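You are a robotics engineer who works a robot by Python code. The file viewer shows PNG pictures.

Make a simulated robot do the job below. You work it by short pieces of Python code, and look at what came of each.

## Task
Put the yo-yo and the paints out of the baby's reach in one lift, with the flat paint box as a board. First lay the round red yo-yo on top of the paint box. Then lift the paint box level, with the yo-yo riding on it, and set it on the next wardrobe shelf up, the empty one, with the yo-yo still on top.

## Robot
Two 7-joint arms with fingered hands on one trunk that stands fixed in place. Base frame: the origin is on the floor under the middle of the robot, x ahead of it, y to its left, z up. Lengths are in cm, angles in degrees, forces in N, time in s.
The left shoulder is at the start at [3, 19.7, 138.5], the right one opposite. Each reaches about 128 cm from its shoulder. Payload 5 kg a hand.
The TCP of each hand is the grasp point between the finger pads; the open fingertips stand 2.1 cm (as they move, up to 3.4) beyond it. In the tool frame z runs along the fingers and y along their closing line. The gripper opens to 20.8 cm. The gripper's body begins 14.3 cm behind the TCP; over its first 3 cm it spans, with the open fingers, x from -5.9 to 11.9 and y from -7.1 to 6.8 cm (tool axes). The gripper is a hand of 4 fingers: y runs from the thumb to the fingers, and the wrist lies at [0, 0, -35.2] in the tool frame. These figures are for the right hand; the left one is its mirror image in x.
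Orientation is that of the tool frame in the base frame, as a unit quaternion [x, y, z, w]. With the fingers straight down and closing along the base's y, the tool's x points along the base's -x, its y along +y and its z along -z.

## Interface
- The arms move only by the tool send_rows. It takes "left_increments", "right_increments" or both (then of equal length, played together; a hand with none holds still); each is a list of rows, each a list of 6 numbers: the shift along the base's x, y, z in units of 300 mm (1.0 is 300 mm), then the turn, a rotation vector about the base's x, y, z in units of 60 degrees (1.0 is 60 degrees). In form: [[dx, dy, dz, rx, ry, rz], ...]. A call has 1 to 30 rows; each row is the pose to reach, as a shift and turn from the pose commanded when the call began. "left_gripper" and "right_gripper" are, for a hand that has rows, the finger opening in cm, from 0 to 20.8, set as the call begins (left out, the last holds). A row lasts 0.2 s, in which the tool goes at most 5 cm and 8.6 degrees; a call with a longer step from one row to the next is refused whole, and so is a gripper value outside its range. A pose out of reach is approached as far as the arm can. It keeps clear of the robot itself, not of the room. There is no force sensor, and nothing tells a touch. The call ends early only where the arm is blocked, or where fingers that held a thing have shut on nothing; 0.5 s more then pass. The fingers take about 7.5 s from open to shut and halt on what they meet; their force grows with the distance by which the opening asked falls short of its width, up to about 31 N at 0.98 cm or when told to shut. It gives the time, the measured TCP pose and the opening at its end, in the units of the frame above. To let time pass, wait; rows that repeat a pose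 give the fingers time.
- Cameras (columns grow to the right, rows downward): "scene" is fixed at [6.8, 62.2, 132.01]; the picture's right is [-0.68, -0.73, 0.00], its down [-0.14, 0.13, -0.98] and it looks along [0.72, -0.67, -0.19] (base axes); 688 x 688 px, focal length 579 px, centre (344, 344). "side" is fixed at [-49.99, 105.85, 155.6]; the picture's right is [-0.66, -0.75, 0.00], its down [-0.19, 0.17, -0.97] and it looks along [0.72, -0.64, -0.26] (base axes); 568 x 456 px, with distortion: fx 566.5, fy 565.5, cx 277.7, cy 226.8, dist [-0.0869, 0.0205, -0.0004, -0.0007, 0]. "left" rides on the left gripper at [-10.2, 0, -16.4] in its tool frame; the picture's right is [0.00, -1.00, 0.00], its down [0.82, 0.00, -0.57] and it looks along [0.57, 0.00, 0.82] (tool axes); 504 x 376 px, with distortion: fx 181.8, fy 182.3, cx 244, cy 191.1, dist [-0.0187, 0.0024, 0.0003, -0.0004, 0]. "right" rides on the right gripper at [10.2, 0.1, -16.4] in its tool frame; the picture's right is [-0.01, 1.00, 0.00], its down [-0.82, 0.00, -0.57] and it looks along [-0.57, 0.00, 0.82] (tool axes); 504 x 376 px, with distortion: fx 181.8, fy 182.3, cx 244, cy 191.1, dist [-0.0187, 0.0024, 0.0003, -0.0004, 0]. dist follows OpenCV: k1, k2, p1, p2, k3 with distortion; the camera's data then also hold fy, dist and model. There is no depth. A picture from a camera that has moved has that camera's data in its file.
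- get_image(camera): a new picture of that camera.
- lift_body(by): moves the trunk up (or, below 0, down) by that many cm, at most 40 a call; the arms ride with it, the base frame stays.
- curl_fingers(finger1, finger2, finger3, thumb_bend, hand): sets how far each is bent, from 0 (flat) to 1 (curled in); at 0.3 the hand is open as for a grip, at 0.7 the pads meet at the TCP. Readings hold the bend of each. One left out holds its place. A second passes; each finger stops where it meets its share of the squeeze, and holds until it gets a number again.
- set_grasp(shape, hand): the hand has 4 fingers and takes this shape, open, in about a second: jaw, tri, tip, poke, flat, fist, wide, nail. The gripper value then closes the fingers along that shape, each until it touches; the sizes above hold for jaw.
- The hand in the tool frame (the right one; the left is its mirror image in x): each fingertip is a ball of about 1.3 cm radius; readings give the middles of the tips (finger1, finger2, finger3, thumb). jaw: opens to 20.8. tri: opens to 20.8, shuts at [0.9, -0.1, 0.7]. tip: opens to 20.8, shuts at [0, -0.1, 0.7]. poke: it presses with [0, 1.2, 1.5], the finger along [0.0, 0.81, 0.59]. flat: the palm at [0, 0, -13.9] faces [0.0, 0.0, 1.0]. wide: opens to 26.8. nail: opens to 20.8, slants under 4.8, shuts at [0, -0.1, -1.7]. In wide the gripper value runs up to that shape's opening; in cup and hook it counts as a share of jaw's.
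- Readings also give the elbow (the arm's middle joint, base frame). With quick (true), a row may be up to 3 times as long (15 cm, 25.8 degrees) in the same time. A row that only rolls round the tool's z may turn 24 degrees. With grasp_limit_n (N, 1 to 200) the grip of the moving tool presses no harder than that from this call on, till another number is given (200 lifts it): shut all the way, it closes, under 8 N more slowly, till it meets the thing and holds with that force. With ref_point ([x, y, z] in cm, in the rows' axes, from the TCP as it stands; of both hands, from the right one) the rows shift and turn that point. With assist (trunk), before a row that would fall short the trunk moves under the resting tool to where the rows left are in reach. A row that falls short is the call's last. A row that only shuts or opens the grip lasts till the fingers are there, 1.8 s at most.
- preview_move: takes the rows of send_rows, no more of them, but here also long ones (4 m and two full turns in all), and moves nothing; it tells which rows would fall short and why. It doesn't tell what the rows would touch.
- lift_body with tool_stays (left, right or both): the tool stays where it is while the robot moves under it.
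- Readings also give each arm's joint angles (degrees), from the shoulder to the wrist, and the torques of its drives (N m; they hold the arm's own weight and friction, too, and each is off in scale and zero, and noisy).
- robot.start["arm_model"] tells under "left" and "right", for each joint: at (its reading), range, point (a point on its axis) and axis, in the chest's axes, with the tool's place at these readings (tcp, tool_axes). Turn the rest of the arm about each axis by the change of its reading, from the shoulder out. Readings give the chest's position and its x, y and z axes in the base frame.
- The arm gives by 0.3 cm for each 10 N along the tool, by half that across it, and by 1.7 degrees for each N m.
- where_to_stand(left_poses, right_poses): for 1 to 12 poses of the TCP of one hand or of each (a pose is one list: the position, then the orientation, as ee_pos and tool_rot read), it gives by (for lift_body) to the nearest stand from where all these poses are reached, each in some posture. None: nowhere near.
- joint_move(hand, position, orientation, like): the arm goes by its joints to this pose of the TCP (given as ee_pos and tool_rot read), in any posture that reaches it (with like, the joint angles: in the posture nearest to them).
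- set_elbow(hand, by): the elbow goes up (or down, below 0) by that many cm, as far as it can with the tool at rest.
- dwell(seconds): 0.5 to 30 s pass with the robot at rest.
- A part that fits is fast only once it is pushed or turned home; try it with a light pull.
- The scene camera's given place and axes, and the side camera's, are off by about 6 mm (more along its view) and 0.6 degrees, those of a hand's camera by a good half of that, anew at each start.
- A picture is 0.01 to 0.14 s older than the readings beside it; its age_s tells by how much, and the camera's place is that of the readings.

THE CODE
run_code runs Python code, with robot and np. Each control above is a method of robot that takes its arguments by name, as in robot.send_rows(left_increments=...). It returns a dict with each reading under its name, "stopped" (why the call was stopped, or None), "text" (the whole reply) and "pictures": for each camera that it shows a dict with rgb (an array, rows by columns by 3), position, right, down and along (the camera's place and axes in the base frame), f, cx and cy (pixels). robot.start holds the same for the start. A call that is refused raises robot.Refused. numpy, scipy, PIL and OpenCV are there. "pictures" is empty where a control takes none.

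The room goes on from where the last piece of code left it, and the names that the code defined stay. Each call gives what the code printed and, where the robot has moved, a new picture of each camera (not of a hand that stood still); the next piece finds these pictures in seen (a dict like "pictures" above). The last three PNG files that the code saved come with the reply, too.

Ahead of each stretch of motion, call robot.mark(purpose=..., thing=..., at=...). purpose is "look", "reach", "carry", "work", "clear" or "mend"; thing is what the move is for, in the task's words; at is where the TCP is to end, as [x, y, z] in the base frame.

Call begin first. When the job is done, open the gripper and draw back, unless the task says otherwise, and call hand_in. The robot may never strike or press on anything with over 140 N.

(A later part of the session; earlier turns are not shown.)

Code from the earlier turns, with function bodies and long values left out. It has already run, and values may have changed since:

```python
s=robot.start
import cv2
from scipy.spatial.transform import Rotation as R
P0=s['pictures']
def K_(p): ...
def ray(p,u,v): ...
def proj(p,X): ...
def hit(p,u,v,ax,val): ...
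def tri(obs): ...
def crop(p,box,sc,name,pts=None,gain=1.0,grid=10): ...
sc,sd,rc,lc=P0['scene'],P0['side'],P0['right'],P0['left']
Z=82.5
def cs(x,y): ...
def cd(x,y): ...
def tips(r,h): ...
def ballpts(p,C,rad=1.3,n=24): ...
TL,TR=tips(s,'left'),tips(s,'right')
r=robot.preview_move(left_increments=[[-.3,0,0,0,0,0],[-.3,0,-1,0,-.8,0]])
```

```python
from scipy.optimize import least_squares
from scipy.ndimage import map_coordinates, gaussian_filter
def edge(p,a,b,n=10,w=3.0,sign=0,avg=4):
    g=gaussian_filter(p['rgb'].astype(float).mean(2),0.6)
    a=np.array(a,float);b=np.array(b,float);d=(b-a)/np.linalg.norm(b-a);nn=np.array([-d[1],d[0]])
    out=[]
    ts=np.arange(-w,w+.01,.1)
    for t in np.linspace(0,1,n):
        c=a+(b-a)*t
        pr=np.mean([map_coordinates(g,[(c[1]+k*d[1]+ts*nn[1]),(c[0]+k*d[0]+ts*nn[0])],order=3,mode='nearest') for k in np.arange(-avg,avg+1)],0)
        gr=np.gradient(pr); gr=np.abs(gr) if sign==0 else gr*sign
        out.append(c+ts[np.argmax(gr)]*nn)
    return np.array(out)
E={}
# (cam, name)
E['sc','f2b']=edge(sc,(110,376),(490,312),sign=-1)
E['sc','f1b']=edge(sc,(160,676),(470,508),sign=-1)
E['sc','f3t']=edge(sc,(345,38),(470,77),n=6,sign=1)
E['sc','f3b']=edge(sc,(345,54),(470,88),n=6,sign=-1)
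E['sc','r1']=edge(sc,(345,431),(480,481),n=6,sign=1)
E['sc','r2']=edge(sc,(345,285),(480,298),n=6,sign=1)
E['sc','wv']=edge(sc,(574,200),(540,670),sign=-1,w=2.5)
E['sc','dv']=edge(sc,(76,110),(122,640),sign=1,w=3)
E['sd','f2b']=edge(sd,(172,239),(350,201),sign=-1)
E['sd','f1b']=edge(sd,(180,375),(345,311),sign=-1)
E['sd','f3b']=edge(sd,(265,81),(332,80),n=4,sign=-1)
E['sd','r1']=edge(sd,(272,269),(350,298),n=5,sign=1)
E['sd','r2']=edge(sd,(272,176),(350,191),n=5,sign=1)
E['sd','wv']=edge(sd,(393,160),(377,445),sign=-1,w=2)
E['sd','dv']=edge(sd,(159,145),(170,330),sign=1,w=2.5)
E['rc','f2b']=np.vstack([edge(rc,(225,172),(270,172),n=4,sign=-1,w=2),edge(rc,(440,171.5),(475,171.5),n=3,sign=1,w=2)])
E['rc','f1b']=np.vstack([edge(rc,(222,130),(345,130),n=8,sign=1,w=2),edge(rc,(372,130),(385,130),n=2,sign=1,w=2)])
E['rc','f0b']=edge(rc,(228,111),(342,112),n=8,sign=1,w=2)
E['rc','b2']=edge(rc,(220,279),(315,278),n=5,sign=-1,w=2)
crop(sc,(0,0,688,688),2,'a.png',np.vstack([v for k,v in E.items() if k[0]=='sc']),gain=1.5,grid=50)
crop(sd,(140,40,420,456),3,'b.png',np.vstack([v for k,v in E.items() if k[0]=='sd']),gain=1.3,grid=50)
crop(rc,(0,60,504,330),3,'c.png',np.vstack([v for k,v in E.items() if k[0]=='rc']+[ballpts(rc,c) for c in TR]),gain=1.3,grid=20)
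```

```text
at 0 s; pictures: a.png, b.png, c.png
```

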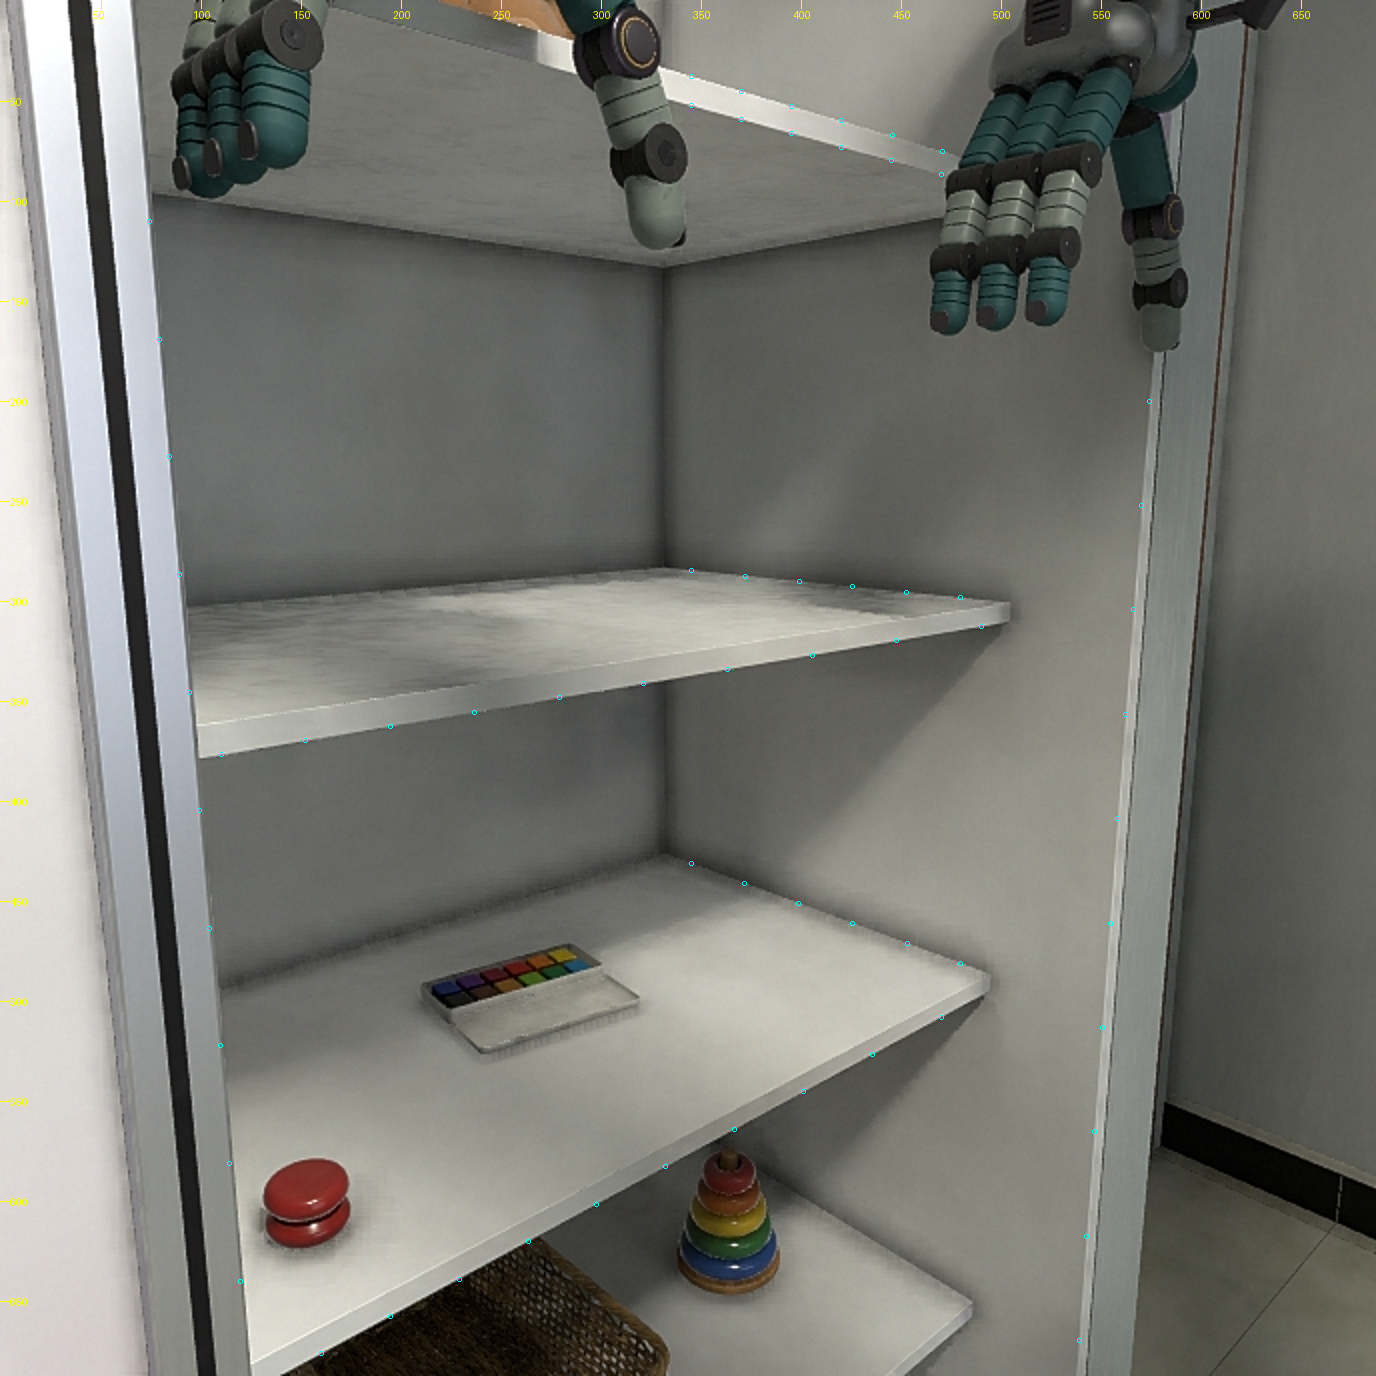

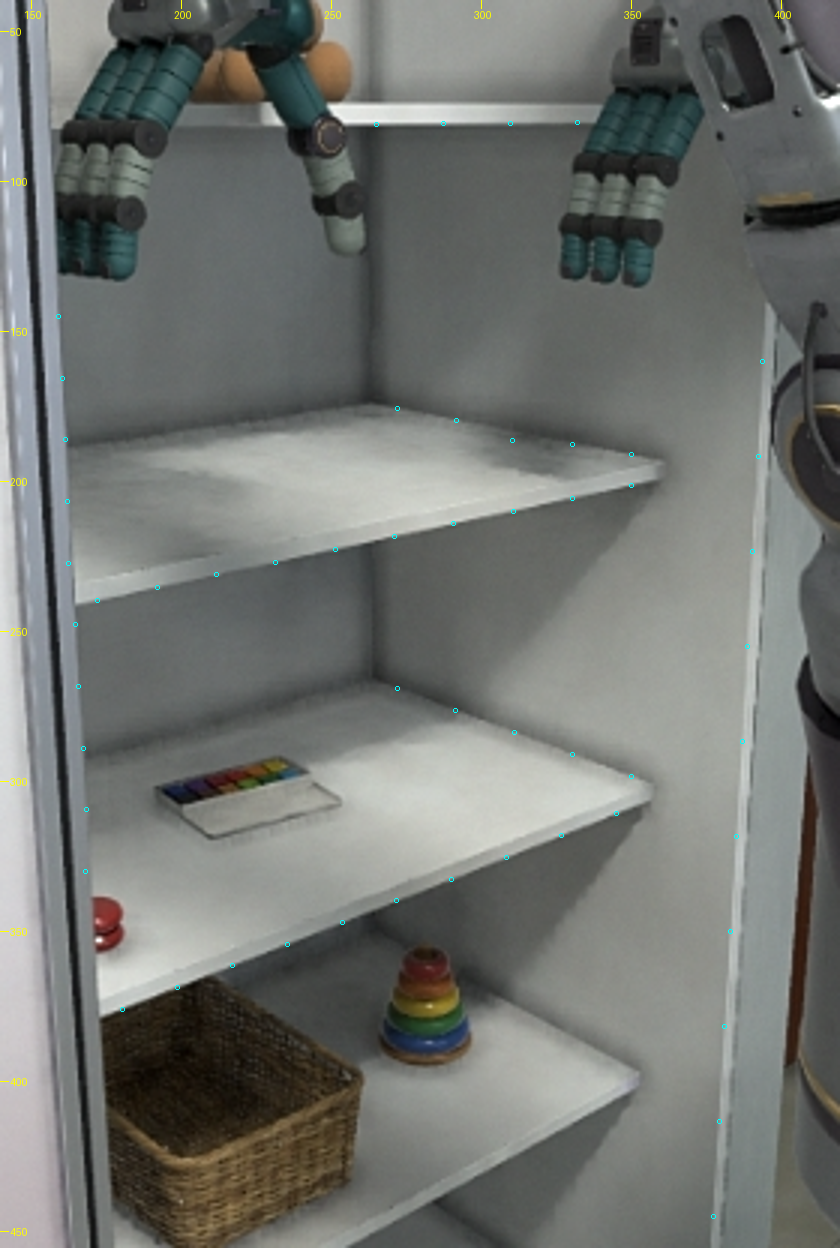

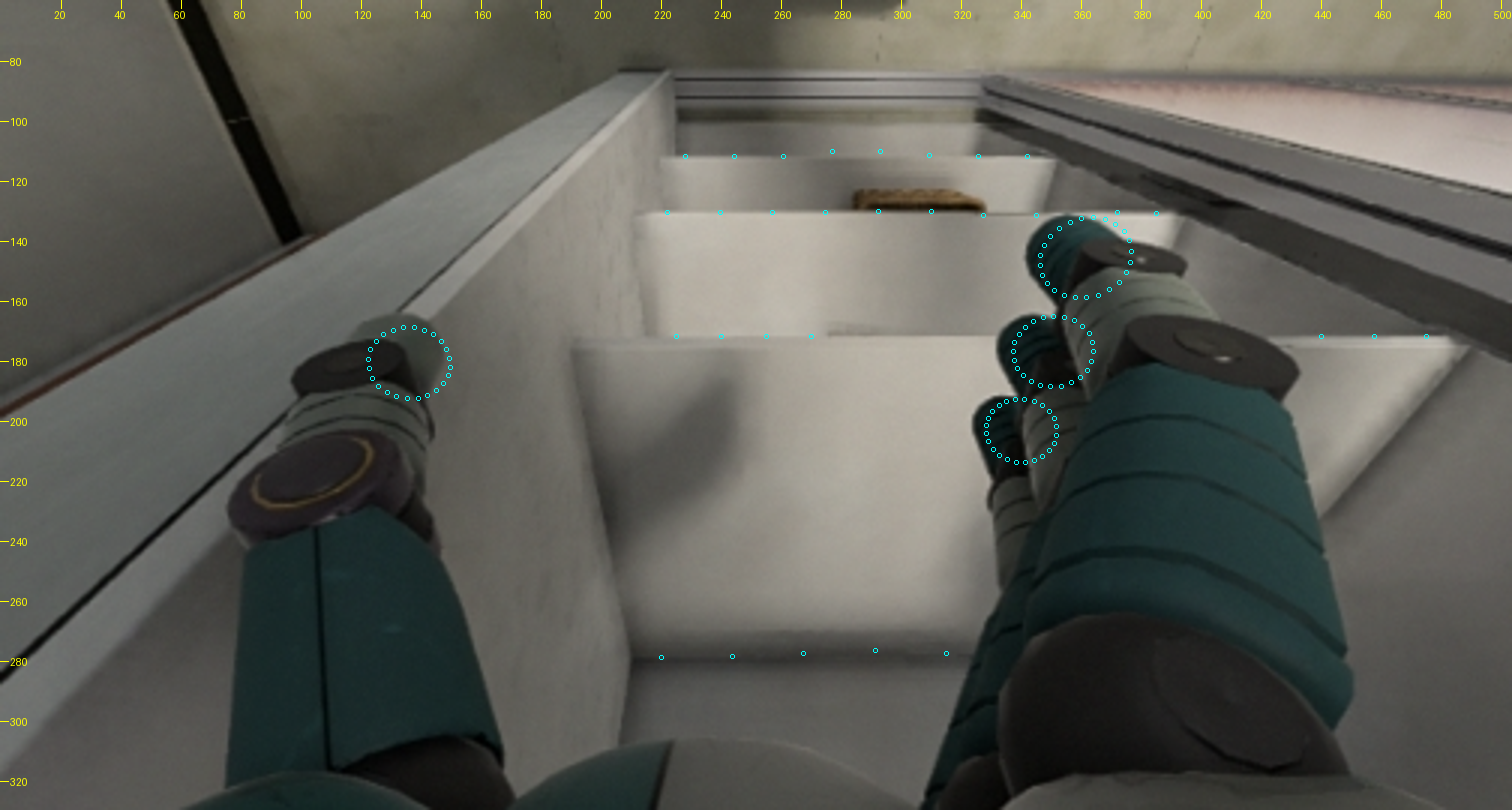

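```python
def corr(p,c):
    # c: dpos(3, cm, camera axes), drot(3, deg, camera axes)
    M=np.array([p['right'],p['down'],p['along']]).T
    U,_,Vt=np.linalg.svd(M);M=U@Vt
    M2=M@R.from_rotvec(np.radians(c[3:6])).as_matrix()
    q=dict(p);q['position']=np.array(p['position'])+M@np.array(c[:3]);q['right'],q['down'],q['along']=M2.T
    return q
def lineres(p,pts,A,D):
    o=np.array(p['position']);n=np.cross(np.array(A)-o,D);n/=np.linalg.norm(n)
    return np.array([ray(p,u,v)[1]@n for u,v in pts])*p['f']
E['lc','f3t']=np.vstack([edge(lc,(155,176),(235,176.5),n=4,sign=1,w=2),edge(lc,(310,177),(330,177),n=2,sign=1,w=2),edge(lc,(430,178),(470,178.5),n=2,sign=0,w=2),edge(lc,(6,175),(25,175),n=2,sign=-1,w=2)])
names=['xf','xb','yr','yl','z1','dz','th','yaw','wx','dx','dy']
w0=np.array([65,114,-32.4,44.2,82.5,37,1.8,0,53,60,43.3])
tipobs=[('sc',TL[0],(102.5,83)),('sc',TL[1],(119,75)),('sc',TL[2],(137,66.5)),('sc',TL[3],(327.5,110)),('sc',TR[0],(522.5,152.3)),('sc',TR[1],(498,155)),('sc',TR[2],(474.5,157.8)),('sc',TR[3],(579.8,165.8)),
 ('sd',TL[2],(179.3,127.5)),('sd',TL[3],(254.6,118.6)),('sd',TR[0],(351.8,130.3)),('sd',TR[1],(341,128.8)),('sd',TR[2],(330.8,128))]
def model(w):
    W=dict(zip(names,w));Rz=R.from_euler('z',W['yaw'],degrees=True).as_matrix();c=np.array([65,5,0])
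    T=lambda *p:Rz@(np.array(p,float)-c)+c
    ex,ey,ez=Rz.T
    L={}
    for i in range(4):
        z=W['z1']+(i-1)*W['dz']
        L[f'f{i}t']=(T(W['xf'],0,z),ey);L[f'f{i}b']=(T(W['xf'],0,z-W['th']),ey);L[f'r{i}']=(T(80,W['yr'],z),ex);L[f'l{i}']=(T(80,W['yl'],z),ex);L[f'b{i}']=(T(W['xb'],0,z),ey)
    L['wv']=(T(W['wx'],W['yr'],0),ez);L['dv']=(T(W['dx'],W['dy'],0),ez)
    return W,T,L
def res0(x):
    W,T,L=model(x[24:35]);C={k:corr(p,x[6*i:6*i+6]) for i,(k,p) in enumerate([('sc',sc),('sd',sd),('rc',rc),('lc',lc)])}
    r=[]
    for (c,n),pts in E.items():
        sg=.5 if n[0]=='f' or n=='wv' else 1.0
        r+=list(lineres(C[c],pts,*L[n])/sg)
    z=lambda i:W['z1']+(i-1)*W['dz']
    pts=[('sc',T(W['xf'],W['yr'],z(2)),(504,300.5)),('sd',T(W['xf'],W['yr'],z(2)),(360.5,193)),('rc',T(W['xf'],W['yr'],z(2)),(189.5,175.5)),
     ('sc',T(W['xf'],W['yr'],z(1)),(494,486)),('sd',T(W['xf'],W['yr'],z(1)),(357,301)),('rc',T(W['xf'],W['yr'],z(1)),(211.5,131.5)),
     ('sc',T(W['xf'],W['yr'],z(0)),(485,650)),('sd',T(W['xf'],W['yr'],z(0)),(352.5,397)),('rc',T(W['xf'],W['yr'],z(0)),(220,112.5)),
     ('sc',T(W['xb'],W['yr'],z(2)),(331.5,283.5)),('sd',T(W['xb'],W['yr'],z(2)),(263,174)),('rc',T(W['xb'],W['yr'],z(2)),(209.5,279)),
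     ('sc',T(W['xb'],W['yr'],z(1)),(332,426)),('sc',T(W['xb'],W['yr'],z(3)-W['th']),(331.5,133)),
     ('rc',T(W['xf'],W['yl'],z(2)),(490,175)),('rc',T(W['xf'],W['yl'],z(1)),(394,131))]
    for c,X,uv in pts: r+=list((proj(C[c],X)[0]-uv)/1.0)
    for c,X,uv in tipobs: r+=list((proj(C[c],X)[0]-uv)/(1.8 if c=='sc' else 1.0))
    for i,k in enumerate([1,1,.6,.6]): r+=list(x[6*i:6*i+3]/(np.array([.35,.35,.6])*k))+list(x[6*i+3:6*i+6]/(.4*k))
    r.append((W['dx']-60)/1)
    return np.array(r)
o=least_squares(res0,np.r_[np.zeros(24),w0],loss='soft_l1')
X0=o.x;sg=np.sqrt(np.diag(np.linalg.inv(o.jac.T@o.jac)))
print(X0[:24].reshape(4,6));print(list(zip(names,X0[24:].round(2),sg[24:].round(2))));print(np.sqrt(np.mean(o.fun**2)))
SC=corr(sc,X0[:6]);SD=corr(sd,X0[6:12]);Z=X0[28]
# average a few pictures
ims=[robot.get_image(camera='scene')['pictures']['scene']['rgb'].astype(float) for i in range(6)]
SC['rgb']=np.mean(ims,0)
crop(SC,(200,462,330,535),11,'a.png',gain=2.0)
crop(SC,(120,570,190,635),14,'b.png',gain=2.0)
```

```text
[[-0.05  0.09 -0.59 -0.31 -0.18 -0.03]
 [-0.13  0.01 -0.03 -0.14  0.16  0.06]
 [ 0.16  0.25 -0.21 -0.22  0.38 -0.05]
 [ 0.   -0.05 -0.01  0.01  0.01 -0.26]]
[('xf', np.float64(65.12), np.float64(0.21)), ('xb', np.float64(113.77), np.float64(0.44)), ('yr', np.float64(-32.34), np.float64(0.34)), ('yl', np.float64(46.58), np.float64(0.65)), ('z1', np.float64(81.7), np.float64(0.22)), ('dz', np.float64(37.15), np.float64(0.14)), ('th', np.float64(1.77), np.float64(0.05)), ('yaw', np.float64(0.02), np.float64(0.14)), ('wx', np.float64(53.07), np.float64(0.19)), ('dx', np.float64(54.73), np.float64(0.82)), ('dy', np.float64(46.05), np.float64(0.32))]
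0.6183738302005122
at 0 s; pictures: a.png, b.png
```

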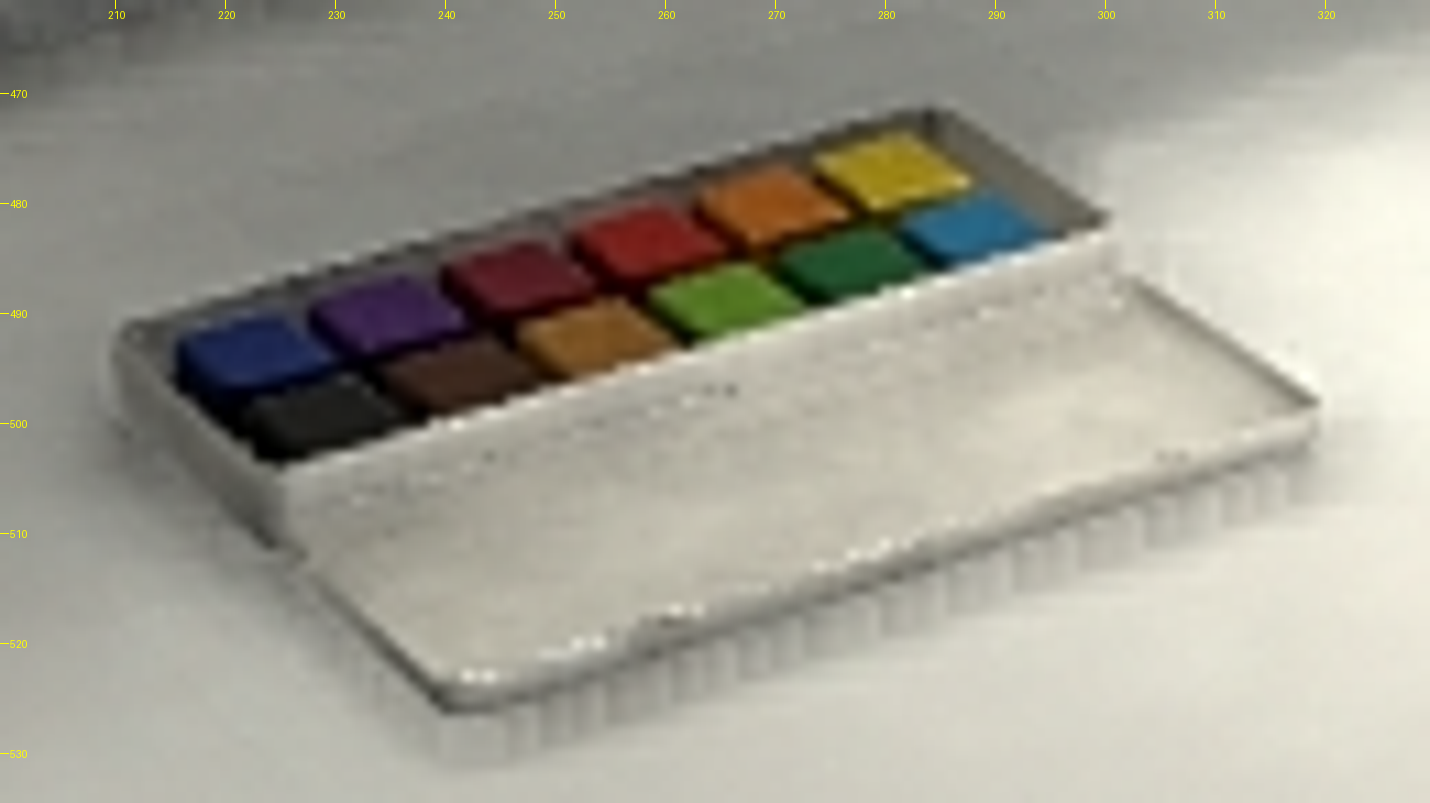

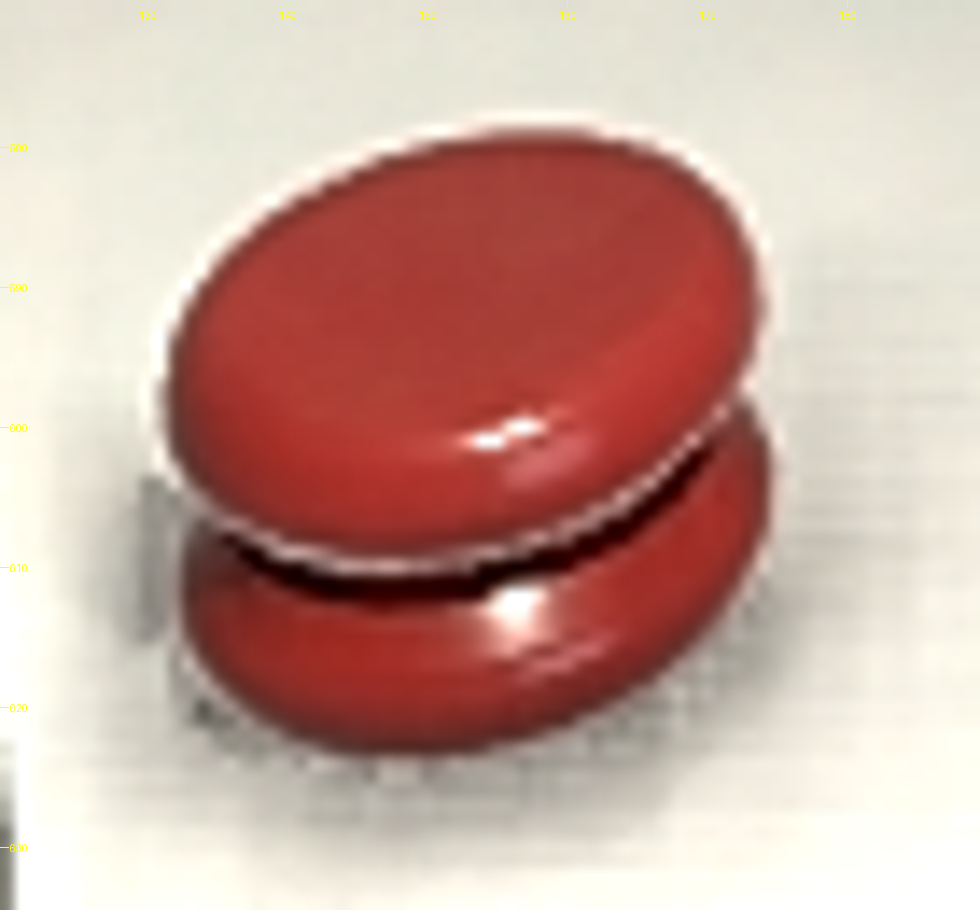

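```python
E.pop(('sd','dv'))
o=least_squares(res0,X0,loss='soft_l1');X0=o.x
print(X0[:24].reshape(4,6));print(dict(zip(names,X0[24:].round(2).tolist())))
rgbavg=SC['rgb'];SC=corr(sc,X0[:6]);SC['rgb']=rgbavg;SD=corr(sd,X0[6:12]);Z=X0[28]
def boxpts(b,Z):
    cx,cy,yaw,L,Wt,Ht,Wl,Hl=b
    Rz=R.from_euler('z',yaw,degrees=True).as_matrix()
    f=lambda x,y,z:Rz@np.array([x,y,z])+[cx,cy,Z]
    return dict(BLt=f(Wt/2,L/2,Ht),BRt=f(Wt/2,-L/2,Ht),MLt=f(-Wt/2,L/2,Ht),MRt=f(-Wt/2,-L/2,Ht),MLb=f(-Wt/2,L/2,0),BLb=f(Wt/2,L/2,0),MRb=f(-Wt/2,-L/2,0),
      FLb=f(-Wt/2-Wl,L/2,0),FLt=f(-Wt/2-Wl,L/2,Hl),FRt=f(-Wt/2-Wl,-L/2,Hl),FRb=f(-Wt/2-Wl,-L/2,0))
bobs=dict(BLt=(209.3,491.3),BRt=(285,471),MLt=(224.7,504.5),MRt=(301,481.6),MLb=(224.7,512),BLb=(209.8,498.5),FLb=(240.5,527),FRt=(320,498.3),FRb=(320,501.5))
ob=least_squares(lambda b:np.concatenate([proj(SC,boxpts(b,Z)[k])[0]-v for k,v in bobs.items()]),[93,4,-6,16,6.3,1.5,6.3,.5]);B=ob.x
print('box',B,np.abs(ob.fun).max())
def yopts(y,Z):
    cx,cy,Rr,H,t=y;a=np.linspace(0,2*np.pi,72);out=[]
    for zc in (t,H-t):
        P=[]
        for ph in np.linspace(-np.pi/2,np.pi/2,9):
            r=Rr-t+t*np.cos(ph);P.append(np.c_[cx+r*np.cos(a),cy+r*np.sin(a),np.full(72,Z+zc+t*np.sin(ph))])
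        out.append(np.vstack(P))
    return out
def hullres(p,P,pts):
    h=cv2.convexHull(proj(p,P).astype(np.float32))
    return [cv2.pointPolygonTest(h,(float(u),float(v)),True) for u,v in pts]
c14=lambda L:[(120+x/14-.5,570+y/14-.5) for x,y in L]
ytop=c14([(163,400),(200,295),(300,200),(420,145),(540,128),(660,152),(735,220),(765,305),(185,480)])
ybot=c14([(180,590),(215,675),(300,735),(420,757),(560,728),(680,655),(750,560),(774,470)])
oy=least_squares(lambda y:hullres(SC,yopts(y,Z)[1],ytop)+hullres(SC,yopts(y,Z)[0],ybot),[74.5,34,2.8,3.4,.7],diff_step=1e-3);Y=oy.x
print('yoyo',Y,np.abs(oy.fun).max())
AM=s['arm_model']
def fk(h,q,chest=(0.36,-0.02,138.25),cax=np.array(s['chest axes'])):
    m=AM[h];Rm=np.eye(3);t=np.zeros(3);pts=[]
    for i in range(7):
        p=np.array(m['point'][i]);a=np.array(m['axis'][i]);a=a/np.linalg.norm(a)
        pts.append(Rm@p+t)
        Ri=R.from_rotvec(a*np.radians(q[i]-m['at'][i])).as_matrix()
        t=Rm@(p-Ri@p)+t;Rm=Rm@Ri
    pts.append(Rm@np.array(m['tcp'])+t)
    C=np.array(cax).T
    return np.array(pts)@C.T+chest,C@Rm@np.array(m['tool_axes']).T
for h in('left','right'): print(fk(h,s[h+'_joint angles']))
```

```text
[[-0.12  0.09 -0.59 -0.31 -0.14 -0.02]
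 [-0.05 -0.03  0.08 -0.15  0.15  0.06]
 [ 0.17  0.22 -0.21 -0.22  0.38 -0.02]
 [ 0.   -0.04 -0.01  0.01  0.01 -0.23]]
{'xf': 65.09, 'xb': 113.72, 'yr': -32.29, 'yl': 46.59, 'z1': 81.73, 'dz': 37.13, 'th': 1.77, 'yaw': -0.01, 'wx': 53.04, 'dx': 60.0, 'dy': 44.25}
box [94.62  4.28 -7.   16.34  6.58  1.48  6.61  0.63] 0.5013015546503539
yoyo [74.01 34.67  2.68  4.    1.16] 0.302303242180321
(array([[  2.97,  13.51, 121.7 ],
       [  2.97,  19.62, 138.43],
       [  5.02,  24.41, 151.8 ],
       [ 14.04,  34.91, 182.59],
       [ 28.6 ,  33.96, 184.9 ],
       [ 57.99,  28.93, 181.31],
       [ 58.  ,  28.92, 174.31],
       [ 58.05,  28.91, 146.09]]), array([[-1.,  0.,  0.],
       [ 0.,  1., -0.],
       [-0., -0., -1.]]))
(array([[  2.96, -13.65, 121.7 ],
       [  2.95, -19.75, 138.42],
       [  3.91, -24.63, 151.89],
       [ 10.22, -34.7 , 183.49],
       [ 24.32, -30.38, 184.46],
       [ 51.36, -18.96, 178.14],
       [ 51.38, -18.95, 171.14],
       [ 51.45, -18.94, 142.92]]), array([[-1., -0.,  0.],
       [-0.,  1.,  0.],
       [-0.,  0., -1.]]))
at 0 s; pictures: none, as the robot has not moved
```

```python
from scipy.interpolate import PchipInterpolator
from scipy.spatial.transform import Slerp
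R0=R.from_quat([0,1,0,0])
def ori(yaw,pitch,roll):
    # pitch: below horizontal; roll: lifts the finger side
    return R.from_euler('z',yaw,degrees=True)*R.from_euler('y',-(90-pitch),degrees=True)*R0*R.from_euler('z',roll,degrees=True)
print(ori(0,35,28.3).apply([3.7,6.87,0]), ori(0,35,28.3).apply([0,0,1]))
def ik(h,q,pos,rot,chest=(0.36,-0.02,138.25)):
    q=np.array(q,float);rg=np.array(AM[h]['range'])
    for it in range(30):
        P,Rm=fk(h,q,chest);e=np.r_[(pos-P[-1])/50,(rot*R.from_matrix(Rm).inv()).as_rotvec()]
        if np.linalg.norm(e)<1e-4:break
        J=np.zeros((6,7))
        for i in range(7):
            q2=q.copy();q2[i]+=.01;P2,R2=fk(h,q2,chest)
            J[:,i]=np.r_[(P2[-1]-P[-1])/50,R.from_matrix(R2@Rm.T).as_rotvec()]/np.radians(.01)
        q=np.clip(q+np.degrees(J.T@np.linalg.solve(J@J.T+1e-4*np.eye(6),e)),rg[:,0],rg[:,1])
    return q,np.linalg.norm(e)
def path(keys,n=None,v=3.5,w=6.0,ease=0.2):
    # keys: rows of x,y,z,yaw,pitch,roll ; smooth curve, eased speed
    K=np.array(keys,float)
    d=[max(np.linalg.norm(K[i+1,:3]-K[i,:3])/v,np.degrees((ori(*K[i+1,3:])*ori(*K[i,3:]).inv()).magnitude())/w,1e-3) for i in range(len(K)-1)]
    u=np.r_[0,np.cumsum(d)];f=PchipInterpolator(u,K)
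    if n is None:n=max(2,int(np.ceil(u[-1]/(1-ease))))
    t=(np.arange(n)+.5)/n;sp=np.minimum(1,np.minimum(t,1-t)/ease) if ease else np.ones(n)
    return f(np.cumsum(sp)/sp.sum()*u[-1])
CMD=np.r_[s['left_ee_pos'],0,90,0]
def rows(P,c=None):
    c=CMD if c is None else c
    return [list(map(float,np.r_[(p[:3]-c[:3])/30,np.degrees((ori(*p[3:])*ori(*c[3:]).inv()).as_rotvec())/60])) for p in P]
def boxd(p,lo,hi): return np.linalg.norm(np.maximum(0,np.maximum(np.array(lo)-p,p-np.array(hi))),axis=-1)
OB={'up':((65,-33,117.1),(114,47,118.9)),'top':((65,-33,154.2),(114,47,156)),'door':((52.5,44,0),(61,120,220)),'lw':((60,45.5,0),(114,48,220)),'rw':((52.5,-40,0),(114,-32.3,220))}
def sim(P,q,chest=(0.36,-0.02,138.25),every=1):
    for i,p in enumerate(P):
        q,e=ik('left',q,p[:3],ori(*p[3:]),chest);J,Rm=fk('left',q,chest)
        seg=lambda a,b:a+np.linspace(0,1,20)[:,None]*(b-a)
        T=lambda *x:p[:3]+Rm@np.array(x)
        parts={'fore':seg(J[4],J[5]),'hand':seg(J[5],T(0,0,-12)),'cam':T(-10.2,0,-16.4)[None],'tcp':T(0,0,2)[None]}
        if i%every==0 or i==len(P)-1: print(i,p.round(0),q.round(0),'e%.3f'%e,'el',J[3].round(0),{k:min((round(float(boxd(v,*b).min()),1),n) for n,b in OB.items()) for k,v in parts.items()})
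    return q
def tcp_for(mid_world,ypr,mid_tool): return np.r_[np.array(mid_world)-ori(*ypr).apply(mid_tool),ypr]
np.set_printoptions(linewidth=200)
PH=33
Gy=tcp_for([Y[0],Y[1],Z+2.0],(18,PH,28.3),[1.85,-.1,1.6])
pre=Gy.copy();pre[:3]+=[-5.5,-1.8,6.5]
K1=[CMD,[51.5,27.5,143,0,90,0],[49.5,26,130,3,87,5],[54,26,108,10,72,16],[61,29.5,97,16,50,25],pre]
P1=path(K1,v=3.6,w=6);print(len(P1))
q=sim(P1,s['left_joint angles'])
Py=tcp_for([B[0],B[1],Z+3.2],(-7,PH,28.3),[1.85,-.1,1.6])
q=sim(path([pre,Gy]),q,every=9)
q=sim(path([Gy,Gy+[1,-2,4,0,0,0],Py+[-1,2,3,0,0,0],Py]),q,every=3)
print(robot.preview_move(left_increments=rows(P1))['text'])
```

```text
[-0.   7.8 -0. ] [ 0.82  0.   -0.57]
24
0 [ 58.  29. 146.   0.  90.   0.] [ -2.   8.   4.  92. -21.  83. 100.] e0.000 el [ 14.  35. 183.] {'fore': (13.8, 'door'), 'hand': (7.1, 'top'), 'cam': (6.2, 'top'), 'tcp': (12.5, 'top')}
1 [ 57.  29. 146.   0.  90.   0.] [ -2.   7.   4.  94. -21.  82. 100.] e0.000 el [ 13.  35. 183.] {'fore': (14.3, 'door'), 'hand': (8.4, 'top'), 'cam': (5.9, 'top'), 'tcp': (13.5, 'top')}
2 [ 55.  28. 145.   0.  90.   0.] [ -2.   4.   5.  98. -21.  81. 101.] e0.000 el [ 11.  35. 183.] {'fore': (15.0, 'door'), 'hand': (10.3, 'top'), 'cam': (5.4, 'top'), 'tcp': (15.2, 'top')}
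3 [ 52.  28. 144.   0.  90.   0.] [ -3.   2.   5. 102. -20.  79. 102.] e0.000 el [  9.  35. 183.] {'fore': (15.9, 'door'), 'hand': (12.6, 'top'), 'cam': (4.9, 'top'), 'tcp': (16.2, 'door')}
4 [ 51.  27. 142.   0.  90.   0.] [ -3.   1.   5. 106. -21.  77. 103.] e0.000 el [  8.  35. 184.] {'fore': (16.6, 'door'), 'hand': (13.9, 'top'), 'cam': (4.5, 'top'), 'tcp': (16.8, 'door')}
5 [ 50.  27. 139.   1.  89.   1.] [ -2.   0.   4. 110. -21.  72. 103.] e0.000 el [  7.  36. 184.] {'fore': (17.4, 'door'), 'hand': (14.8, 'top'), 'cam': (4.6, 'top'), 'tcp': (17.4, 'door')}
6 [ 50.  26. 135.   2.  89.   3.] [ -2.   0.   4. 116. -22.  66. 104.] e0.000 el [  8.  36. 183.] {'fore': (18.1, 'door'), 'hand': (15.7, 'top'), 'cam': (5.9, 'top'), 'tcp': (17.9, 'door')}
7 [ 50.  26. 131.   3.  87.   4.] [ -1.   1.   3. 120. -24.  60. 105.] e0.000 el [  8.  36. 183.] {'fore': (18.6, 'door'), 'hand': (16.5, 'top'), 'cam': (8.5, 'top'), 'tcp': (18.2, 'door')}
8 [ 50.  26. 128.   4.  86.   6.] [ -1.   2.   3. 124. -26.  54. 106.] e0.000 el [  9.  36. 183.] {'fore': (18.9, 'door'), 'hand': (17.1, 'top'), 'cam': (11.3, 'top'), 'tcp': (16.8, 'up')}
9 [ 50.  26. 124.   5.  85.   7.] [  0.   4.   2. 127. -28.  48. 107.] e0.000 el [ 10.  36. 183.] {'fore': (18.7, 'top'), 'hand': (17.8, 'top'), 'cam': (14.1, 'top'), 'tcp': (15.3, 'up')}
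10 [ 50.  26. 121.   6.  83.   9.] [  1.   6.   1. 130. -33.  41. 110.] e0.000 el [ 12.  36. 183.] {'fore': (19.0, 'top'), 'hand': (18.5, 'door'), 'cam': (17.1, 'top'), 'tcp': (14.3, 'up')}
11 [ 51.  26. 117.   7.  80.  11.] [  1.   9.  -0. 133. -39.  34. 115.] e0.000 el [ 15.  36. 182.] {'fore': (19.7, 'top'), 'hand': (18.5, 'door'), 'cam': (17.5, 'up'), 'tcp': (13.5, 'up')}
12 [ 52.  26. 114.   8.  78.  13.] [ -0.  12.  -3. 135. -49.  27. 123.] e0.000 el [ 17.  35. 181.] {'fore': (20.5, 'door'), 'hand': (16.8, 'up'), 'cam': (14.6, 'up'), 'tcp': (13.5, 'up')}
13 [ 53.  26. 111.   9.  75.  14.] [ -4.  16.  -8. 137. -64.  20. 138.] e0.000 el [ 20.  34. 181.] {'fore': (21.2, 'door'), 'hand': (15.3, 'up'), 'cam': (11.9, 'up'), 'tcp': (14.1, 'up')}
14 [ 54.  26. 107.  10.  71.  16.] [-11.  21. -18. 139. -91.  14. 165.] e0.000 el [ 24.  32. 180.] {'fore': (22.1, 'door'), 'hand': (14.6, 'up'), 'cam': (9.6, 'up'), 'tcp': (15.4, 'up')}
15 [ 56.  27. 104.  12.  66.  19.] [  44.   32.   42.  141. -113.   42.  172.] e0.057 el [ 25.  49. 169.] {'fore': (18.1, 'door'), 'hand': (14.2, 'up'), 'cam': (7.7, 'up'), 'tcp': (17.0, 'up')}
16 [ 58.  28. 101.  14.  60.  21.] [  60.   51.   57.  142. -127.   63.  172.] e0.002 el [ 26.  59. 154.] {'fore': (17.2, 'door'), 'hand': (14.3, 'up'), 'cam': (6.6, 'up'), 'tcp': (16.1, 'door')}
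17 [60. 29. 98. 15. 54. 24.] [  62.   61.   56.  142. -141.   71.  172.] e0.000 el [ 26.  61. 146.] {'fore': (17.5, 'door'), 'hand': (15.1, 'up'), 'cam': (6.3, 'up'), 'tcp': (14.9, 'door')}
18 [62. 30. 96. 16. 48. 25.] [  63.   67.   52.  140. -153.   76.  172.] e0.000 el [ 26.  62. 140.] {'fore': (17.7, 'door'), 'hand': (16.0, 'up'), 'cam': (6.4, 'up'), 'tcp': (14.0, 'door')}
19 [64. 31. 95. 17. 43. 27.] [  64.   72.   49.  138. -163.   79.  172.] e0.000 el [ 26.  62. 136.] {'fore': (17.7, 'door'), 'hand': (16.0, 'door'), 'cam': (7.0, 'up'), 'tcp': (13.7, 'door')}
20 [66. 31. 94. 18. 38. 28.] [  63.   74.   46.  135. -164.   80.  172.] e0.135 el [ 27.  61. 134.] {'fore': (17.5, 'door'), 'hand': (15.8, 'door'), 'cam': (6.2, 'up'), 'tcp': (13.7, 'door')}
21 [67. 32. 93. 18. 35. 28.] [  63.   75.   44.  134. -164.   81.  172.] e0.232 el [ 27.  61. 133.] {'fore': (17.3, 'door'), 'hand': (15.7, 'door'), 'cam': (6.4, 'up'), 'tcp': (13.3, 'lw')}
22 [68. 32. 93. 18. 34. 28.] [  62.   76.   43.  133. -164.   81.  172.] e0.287 el [ 28.  60. 133.] {'fore': (17.2, 'door'), 'hand': (15.6, 'door'), 'cam': (6.8, 'up'), 'tcp': (13.0, 'lw')}
23 [68. 32. 93. 18. 33. 28.] [  62.   76.   43.  133. -164.   81.  172.] e0.305 el [ 28.  60. 132.] {'fore': (17.2, 'door'), 'hand': (15.6, 'door'), 'cam': (6.9, 'up'), 'tcp': (12.9, 'lw')}
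0 [69. 32. 91. 18. 33. 28.] [  62.   77.   42.  130. -164.   80.  172.] e0.314 el [ 28.  60. 132.] {'fore': (16.5, 'door'), 'hand': (15.2, 'door'), 'cam': (8.1, 'up'), 'tcp': (12.6, 'lw')}
3 [74. 34. 86. 18. 33. 28.] [  60.   81.   40.  121. -164.   74.  172.] e0.348 el [ 29.  59. 129.] {'fore': (13.7, 'door'), 'hand': (14.8, 'door'), 'cam': (13.1, 'up'), 'tcp': (11.1, 'lw')}
0 [74. 34. 87. 18. 33. 28.] [  60.   80.   41.  121. -164.   74.  172.] e0.335 el [ 29.  59. 129.] {'fore': (13.5, 'door'), 'hand': (15.0, 'door'), 'cam': (12.6, 'up'), 'tcp': (11.3, 'lw')}
3 [76. 29. 90. 17. 33. 28.] [  55.   79.   43.  121. -164.   76.  172.] e0.230 el [ 33.  57. 131.] {'fore': (11.4, 'door'), 'hand': (15.0, 'up'), 'cam': (9.5, 'up'), 'tcp': (15.5, 'lw')}
6 [82. 21. 90.  8. 33. 28.] [  46.   79.   41.  114. -164.   68.  172.] e0.185 el [ 38.  52. 133.] {'fore': (7.4, 'door'), 'hand': (12.5, 'up'), 'cam': (9.4, 'up'), 'tcp': (24.2, 'lw')}
9 [89. 12. 90. -3. 33. 28.] [  36.   79.   39.  103. -164.   55.  172.] e0.153 el [ 43.  46. 135.] {'fore': (7.6, 'door'), 'hand': (9.4, 'up'), 'cam': (9.4, 'up'), 'tcp': (28.2, 'up')}
12 [94.  5. 89. -7. 33. 28.] [  28.   82.   37.   94. -164.   49.  172.] e0.105 el [ 46.  40. 134.] {'fore': (4.8, 'up'), 'hand': (8.5, 'up'), 'cam': (10.5, 'up'), 'tcp': (28.8, 'up')}
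14 [94.  4. 87. -7. 33. 28.] [  27.   85.   36.   91. -164.   49.  172.] e0.125 el [ 47.  38. 132.] {'fore': (5.4, 'up'), 'hand': (10.7, 'up'), 'cam': (12.6, 'up'), 'tcp': (31.1, 'up')}
every row is in reach
left fingertips at the last pose, as now bent (base frame): [[70.7, 41.8, 99.6], [68.5, 42.9, 96.9], [66.2, 44.0, 94.1], [68.9, 21.1, 87.6]]
at 0 s; pictures: scene, side
```

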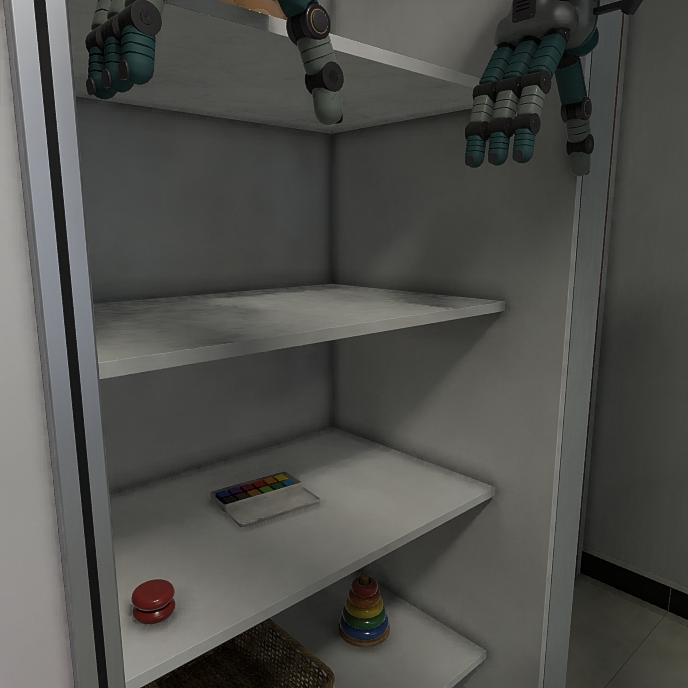

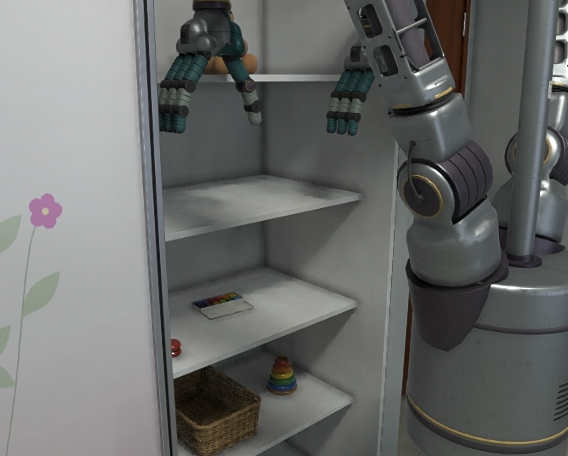

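```python
def swivel(J):
    S,El,W=J[1],J[3],J[5];n=(W-S)/np.linalg.norm(W-S);up=np.array([0,0,1.]);up=up-n*(up@n);up/=np.linalg.norm(up);lf=np.cross(up,n)
    return np.degrees(np.arctan2((El-S)@lf,(El-S)@up))
def iks(p,sw,q0,chest=(0.36,-0.02,138.25)):
    def f(q):
        J,Rm=fk('left',q,chest);return np.r_[J[-1]-p[:3],np.degrees((ori(*p[3:])*R.from_matrix(Rm).inv()).as_rotvec()),(swivel(J)-sw)*.3]
    o=least_squares(f,q0);return o.x,o.cost
for dz in (0,-15):
  ch=(0.36,-0.02,138.25+dz)
  for ph in (27,30,33):
    p=tcp_for([B[0],B[1],Z+5.5],(-7,ph,28.3),[1.85,-.1,1.6])
    for sw in (0,20,40,60):
        q,c=iks(p,sw,[10,60,20,90,20,-40,80],ch);J,Rm=fk('left',q,ch)
        seg=lambda a,b:a+np.linspace(0,1,40)[:,None]*(b-a)
        print(dz,ph,sw,q.round(0),round(c,3),J[3].round(0),J[5].round(0),boxd(seg(J[4],J[5]),*OB['up']).min().round(1),boxd(seg(J[3],J[5]),*OB['door']).min().round(1))
print(swivel(fk('left',s['left_joint angles'])[0]))
J,_=fk('left',s['left_joint angles'])
crop(sd,(300,0,568,330),3,'a.png',proj(SD,J[:4]),gain=1.3,grid=20)
```

```text
0 27 0 [-16.  79. -20.  94.   5. -50.  60.] 0.0 [ 49.  10. 148.] [ 63.   7. 105.] 4.7 34.0
0 27 20 [ -2.  76.  -3.  94.   4. -52.  41.] 0.0 [ 50.  21. 146.] [ 63.   7. 105.] 4.5 23.5
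0 27 40 [ 12.  77.  15.  94.   3. -53.  22.] 0.0 [ 50.  30. 141.] [ 63.   7. 105.] 5.0 14.2
0 27 60 [ 25.  83.  32.  94.   1. -53.   3.] 0.0 [ 47.  38. 134.] [ 63.   7. 105.] 6.5 8.3
0 30 0 [-17.  77. -20.  93.   5. -46.  60.] 0.0 [ 49.  10. 149.] [ 64.   7. 107.] 3.7 33.9
0 30 20 [ -3.  75.  -2.  93.   6. -47.  39.] 0.0 [ 50.  21. 147.] [ 64.   7. 107.] 3.5 23.5
0 30 40 [ 12.  76.  16.  93.   7. -49.  19.] 0.0 [ 50.  30. 142.] [ 64.   7. 107.] 3.9 14.2
0 30 60 [ 25.  82.  32.  93.   6. -51.  -0.] 0.0 [ 47.  37. 135.] [ 64.   7. 107.] 5.2 8.2
0 33 0 [-17.  76. -20.  93.   6. -41.  60.] 0.0 [ 49.  10. 150.] [ 65.   7. 109.] 2.5 33.8
0 33 20 [ -3.  73.  -2.  93.   9. -43.  38.] 0.0 [ 50.  21. 148.] [ 65.   7. 109.] 2.3 23.4
0 33 40 [ 11.  75.  16.  93.  11. -46.  16.] 0.0 [ 50.  30. 144.] [ 65.   7. 109.] 2.7 14.2
0 33 60 [ 24.  81.  33.  93.  12. -48.  -4.] 0.0 [ 48.  37. 136.] [ 65.   7. 109.] 3.9 8.3
-15 27 0 [-23.  63. -22. 104.   6. -44.  60.] 0.0 [ 45.  11. 146.] [ 63.   7. 105.] 5.9 33.8
-15 27 20 [ -6.  60.  -1. 104.  10. -46.  37.] 0.0 [ 46.  22. 144.] [ 63.   7. 105.] 5.6 22.4
-15 27 40 [ 11.  63.  20. 104.  13. -50.  15.] 0.0 [ 47.  33. 138.] [ 63.   7. 105.] 6.0 12.7
-15 27 60 [ 26.  70.  39. 104.  14. -54.  -5.] 0.0 [ 46.  40. 130.] [ 63.   7. 105.] 7.4 7.6
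-15 30 0 [-23.  62. -22. 103.   6. -39.  59.] 0.0 [ 44.  11. 147.] [ 64.   7. 107.] 4.8 33.8
-15 30 20 [ -6.  59.  -1. 103.  13. -42.  34.] 0.0 [ 46.  22. 145.] [ 64.   7. 107.] 4.5 22.5
-15 30 40 [ 11.  62.  21. 103.  18. -46.  12.] 0.0 [ 46.  33. 139.] [ 64.   7. 107.] 4.9 12.9
-15 30 60 [ 25.  69.  40. 103.  20. -51.  -9.] 0.0 [ 46.  40. 131.] [ 64.   7. 107.] 6.2 7.7
-15 33 0 [-24.  61. -23. 102.   7. -34.  59.] 0.0 [ 44.  11. 148.] [ 65.   7. 109.] 3.5 33.7
-15 33 20 [ -7.  58.  -1. 102.  17. -37.  31.] 0.0 [ 45.  23. 146.] [ 65.   7. 109.] 3.3 22.6
-15 33 40 [ 11.  61.  22. 102.  23. -43.   8.] 0.0 [ 46.  32. 140.] [ 65.   7. 109.] 3.6 13.1
-15 33 60 [ 25.  68.  41. 102.  25. -49. -13.] 0.0 [ 46.  40. 131.] [ 65.   7. 109.] 4.8 7.9
26.267268543929607
at 0 s; pictures: a.png
```

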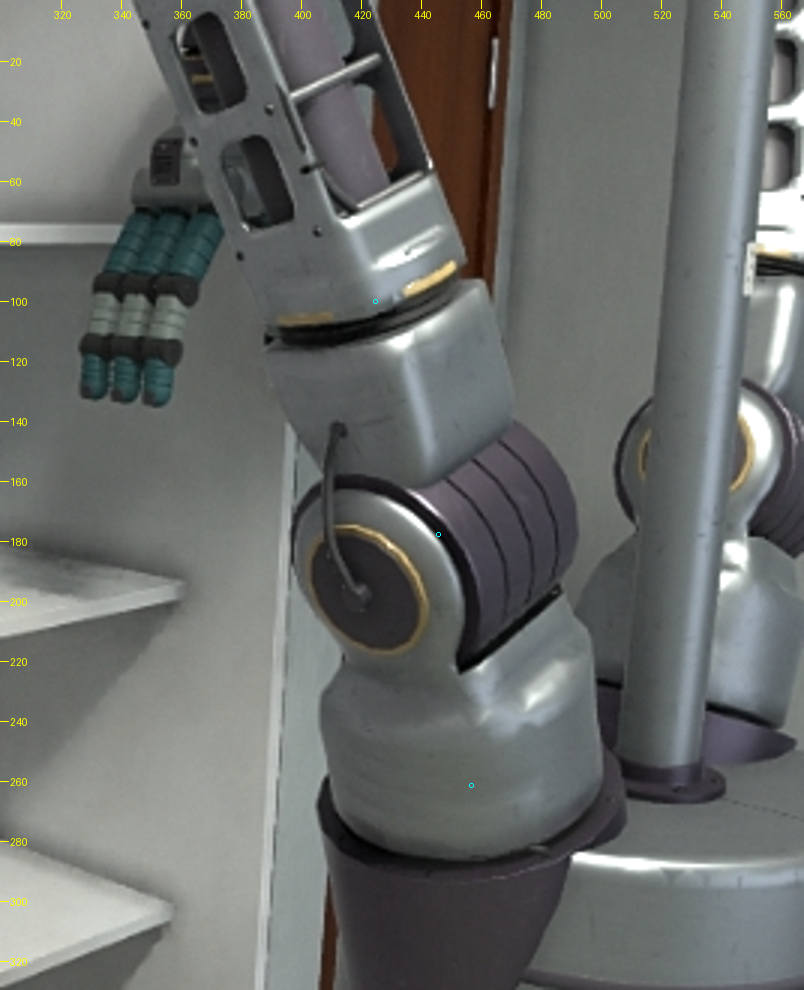

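```python
for q4 in (135,140,144,147):
    J,_=fk('left',[0,30,0,q4,0,0,0]);print(q4,np.linalg.norm(J[5]-J[1]))
def ypr(Rm):
    z=Rm[:,2];yaw=np.degrees(np.arctan2(z[1],z[0]));pitch=np.degrees(np.arcsin(-z[2]))
    roll=np.degrees((ori(yaw,pitch,0).inv()*R.from_matrix(Rm)).as_rotvec()[2]);return np.array([yaw,pitch,roll])
PH=22
for dz in (0,-12,-22):
  ch=(0.36,-0.02,138.25+dz)
  p=tcp_for([B[0],B[1],Z+4.3],(-7,PH,28.3),[1.85,-.1,1.6])
  for sw in (0,25,50):
        q,c=iks(p,sw,[10,60,20,90,20,-40,80],ch);J,Rm=fk('left',q,ch)
        print(dz,sw,q.round(0),round(c,3),J[3].round(0),J[5].round(0),boxd(seg(J[4],J[5]),*OB['up']).min().round(1),boxd(seg(J[3],J[5]),*OB['door']).min().round(1))
Gy=tcp_for([Y[0],Y[1],Z+2.0],(8,PH,28.3),[1.85,-.1,1.6])
pre=Gy.copy();pre[:3]+=[-7,-1.5,5]
for sw in (0,15,26):
    qB,c=iks(pre,sw,[10,60,20,90,20,-40,80]);print(sw,qB)
qA,_=iks(np.array([49,27,135,0,90,0]),26,s['left_joint angles']);print(qA)
qB,_=iks(pre,20,[10,60,20,90,20,-40,80])
for t in np.linspace(0,1,11):
    q=qA+(qB-qA)*t;J,Rm=fk('left',q);print(q.round(0),J[-1].round(1),ypr(Rm).round(0),J[5].round(0),boxd(J[-1]+Rm@[-10.2,0,-16.4],*OB['up']).round(1))
```

```text
135 43.31010937762896
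140 39.72236918965724
144 36.79987172483592
147 34.580183848131604
0 0 [-15.  83. -20.  92.   5. -58.  61.] 0.0 [ 50.  10. 144.] [ 61.   8. 101.] 6.3 34.1
0 25 [  2.  80.   1.  92.  -0. -59.  39.] 0.0 [ 51.  23. 142.] [ 61.   8. 101.] 6.1 21.4
0 50 [ 19.  83.  22.  92.  -6. -58.  17.] 0.0 [ 49.  34. 135.] [ 61.   8. 101.] 7.5 11.0
-12 0 [-20.  70. -21. 102.   5. -54.  60.] 0.0 [ 47.  11. 143.] [ 61.   8. 101.] 7.3 33.9
-12 25 [ -0.  67.   3. 102.   4. -56.  36.] 0.0 [ 49.  24. 140.] [ 61.   8. 101.] 6.9 20.0
-12 50 [ 19.  72.  27. 102.   3. -57.  12.] 0.0 [ 48.  36. 132.] [ 61.   8. 101.] 8.1 9.2
-22 0 [-25.  59. -23. 108.   6. -49.  60.] 0.0 [ 43.  11. 142.] [ 61.   8. 101.] 8.6 33.9
-22 25 [ -2.  56.   5. 108.   9. -52.  33.] 0.0 [ 45.  26. 139.] [ 61.   8. 101.] 8.2 19.6
-22 50 [ 19.  63.  32. 108.  11. -55.   7.] 0.0 [ 45.  38. 130.] [ 61.   8. 101.] 9.4 9.4
0 [  9.03  72.   -20.41 129.81  -6.2  -93.82  58.77]
15 [ 22.5   68.71  -8.53 129.81 -12.26 -91.56  44.95]
26 [ 32.8   68.05   0.65 129.81 -16.27 -89.03  35.  ]
[ 70.22   1.32  76.03 115.56 -23.    67.95 105.3 ]
code11:4: RuntimeWarning: invalid value encountered in arcsin
  z=Rm[:,2];yaw=np.degrees(np.arctan2(z[1],z[0]));pitch=np.degrees(np.arcsin(-z[2]))
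Traceback (most recent call last):
  File "code11", line 20, in <module>
    q=qA+(qB-qA)*t;J,Rm=fk('left',q);print(q.round(0),J[-1].round(1),ypr(Rm).round(0),J[5].round(0),boxd(J[-1]+Rm@[-10.2,0,-16.4],*OB['up']).round(1))
                                                                     ~~~^^^^
  File "code11", line 5, in ypr
    roll=np.degrees((ori(yaw,pitch,0).inv()*R.from_matrix(Rm)).as_rotvec()[2]);return np.array([yaw,pitch,roll])
                     ~~~^^^^^^^^^^^^^
  File "code9", line 6, in ori
    return R.from_euler('z',yaw,degrees=True)*R.from_euler('y',-(90-pitch),degrees=True)*R0*R.from_euler('z',roll,degrees=True)
           ~~~~~~~~~~~~~~~~~~~~~~~~~~~~~~~~~~^~~~~~~~~~~~~~~~~~~~~~~~~~~~~~~~~~~~~~~~~~~
ValueError: Found zero norm quaternions in `quat`.
at 0 s; pictures: none, as the robot has not moved
```

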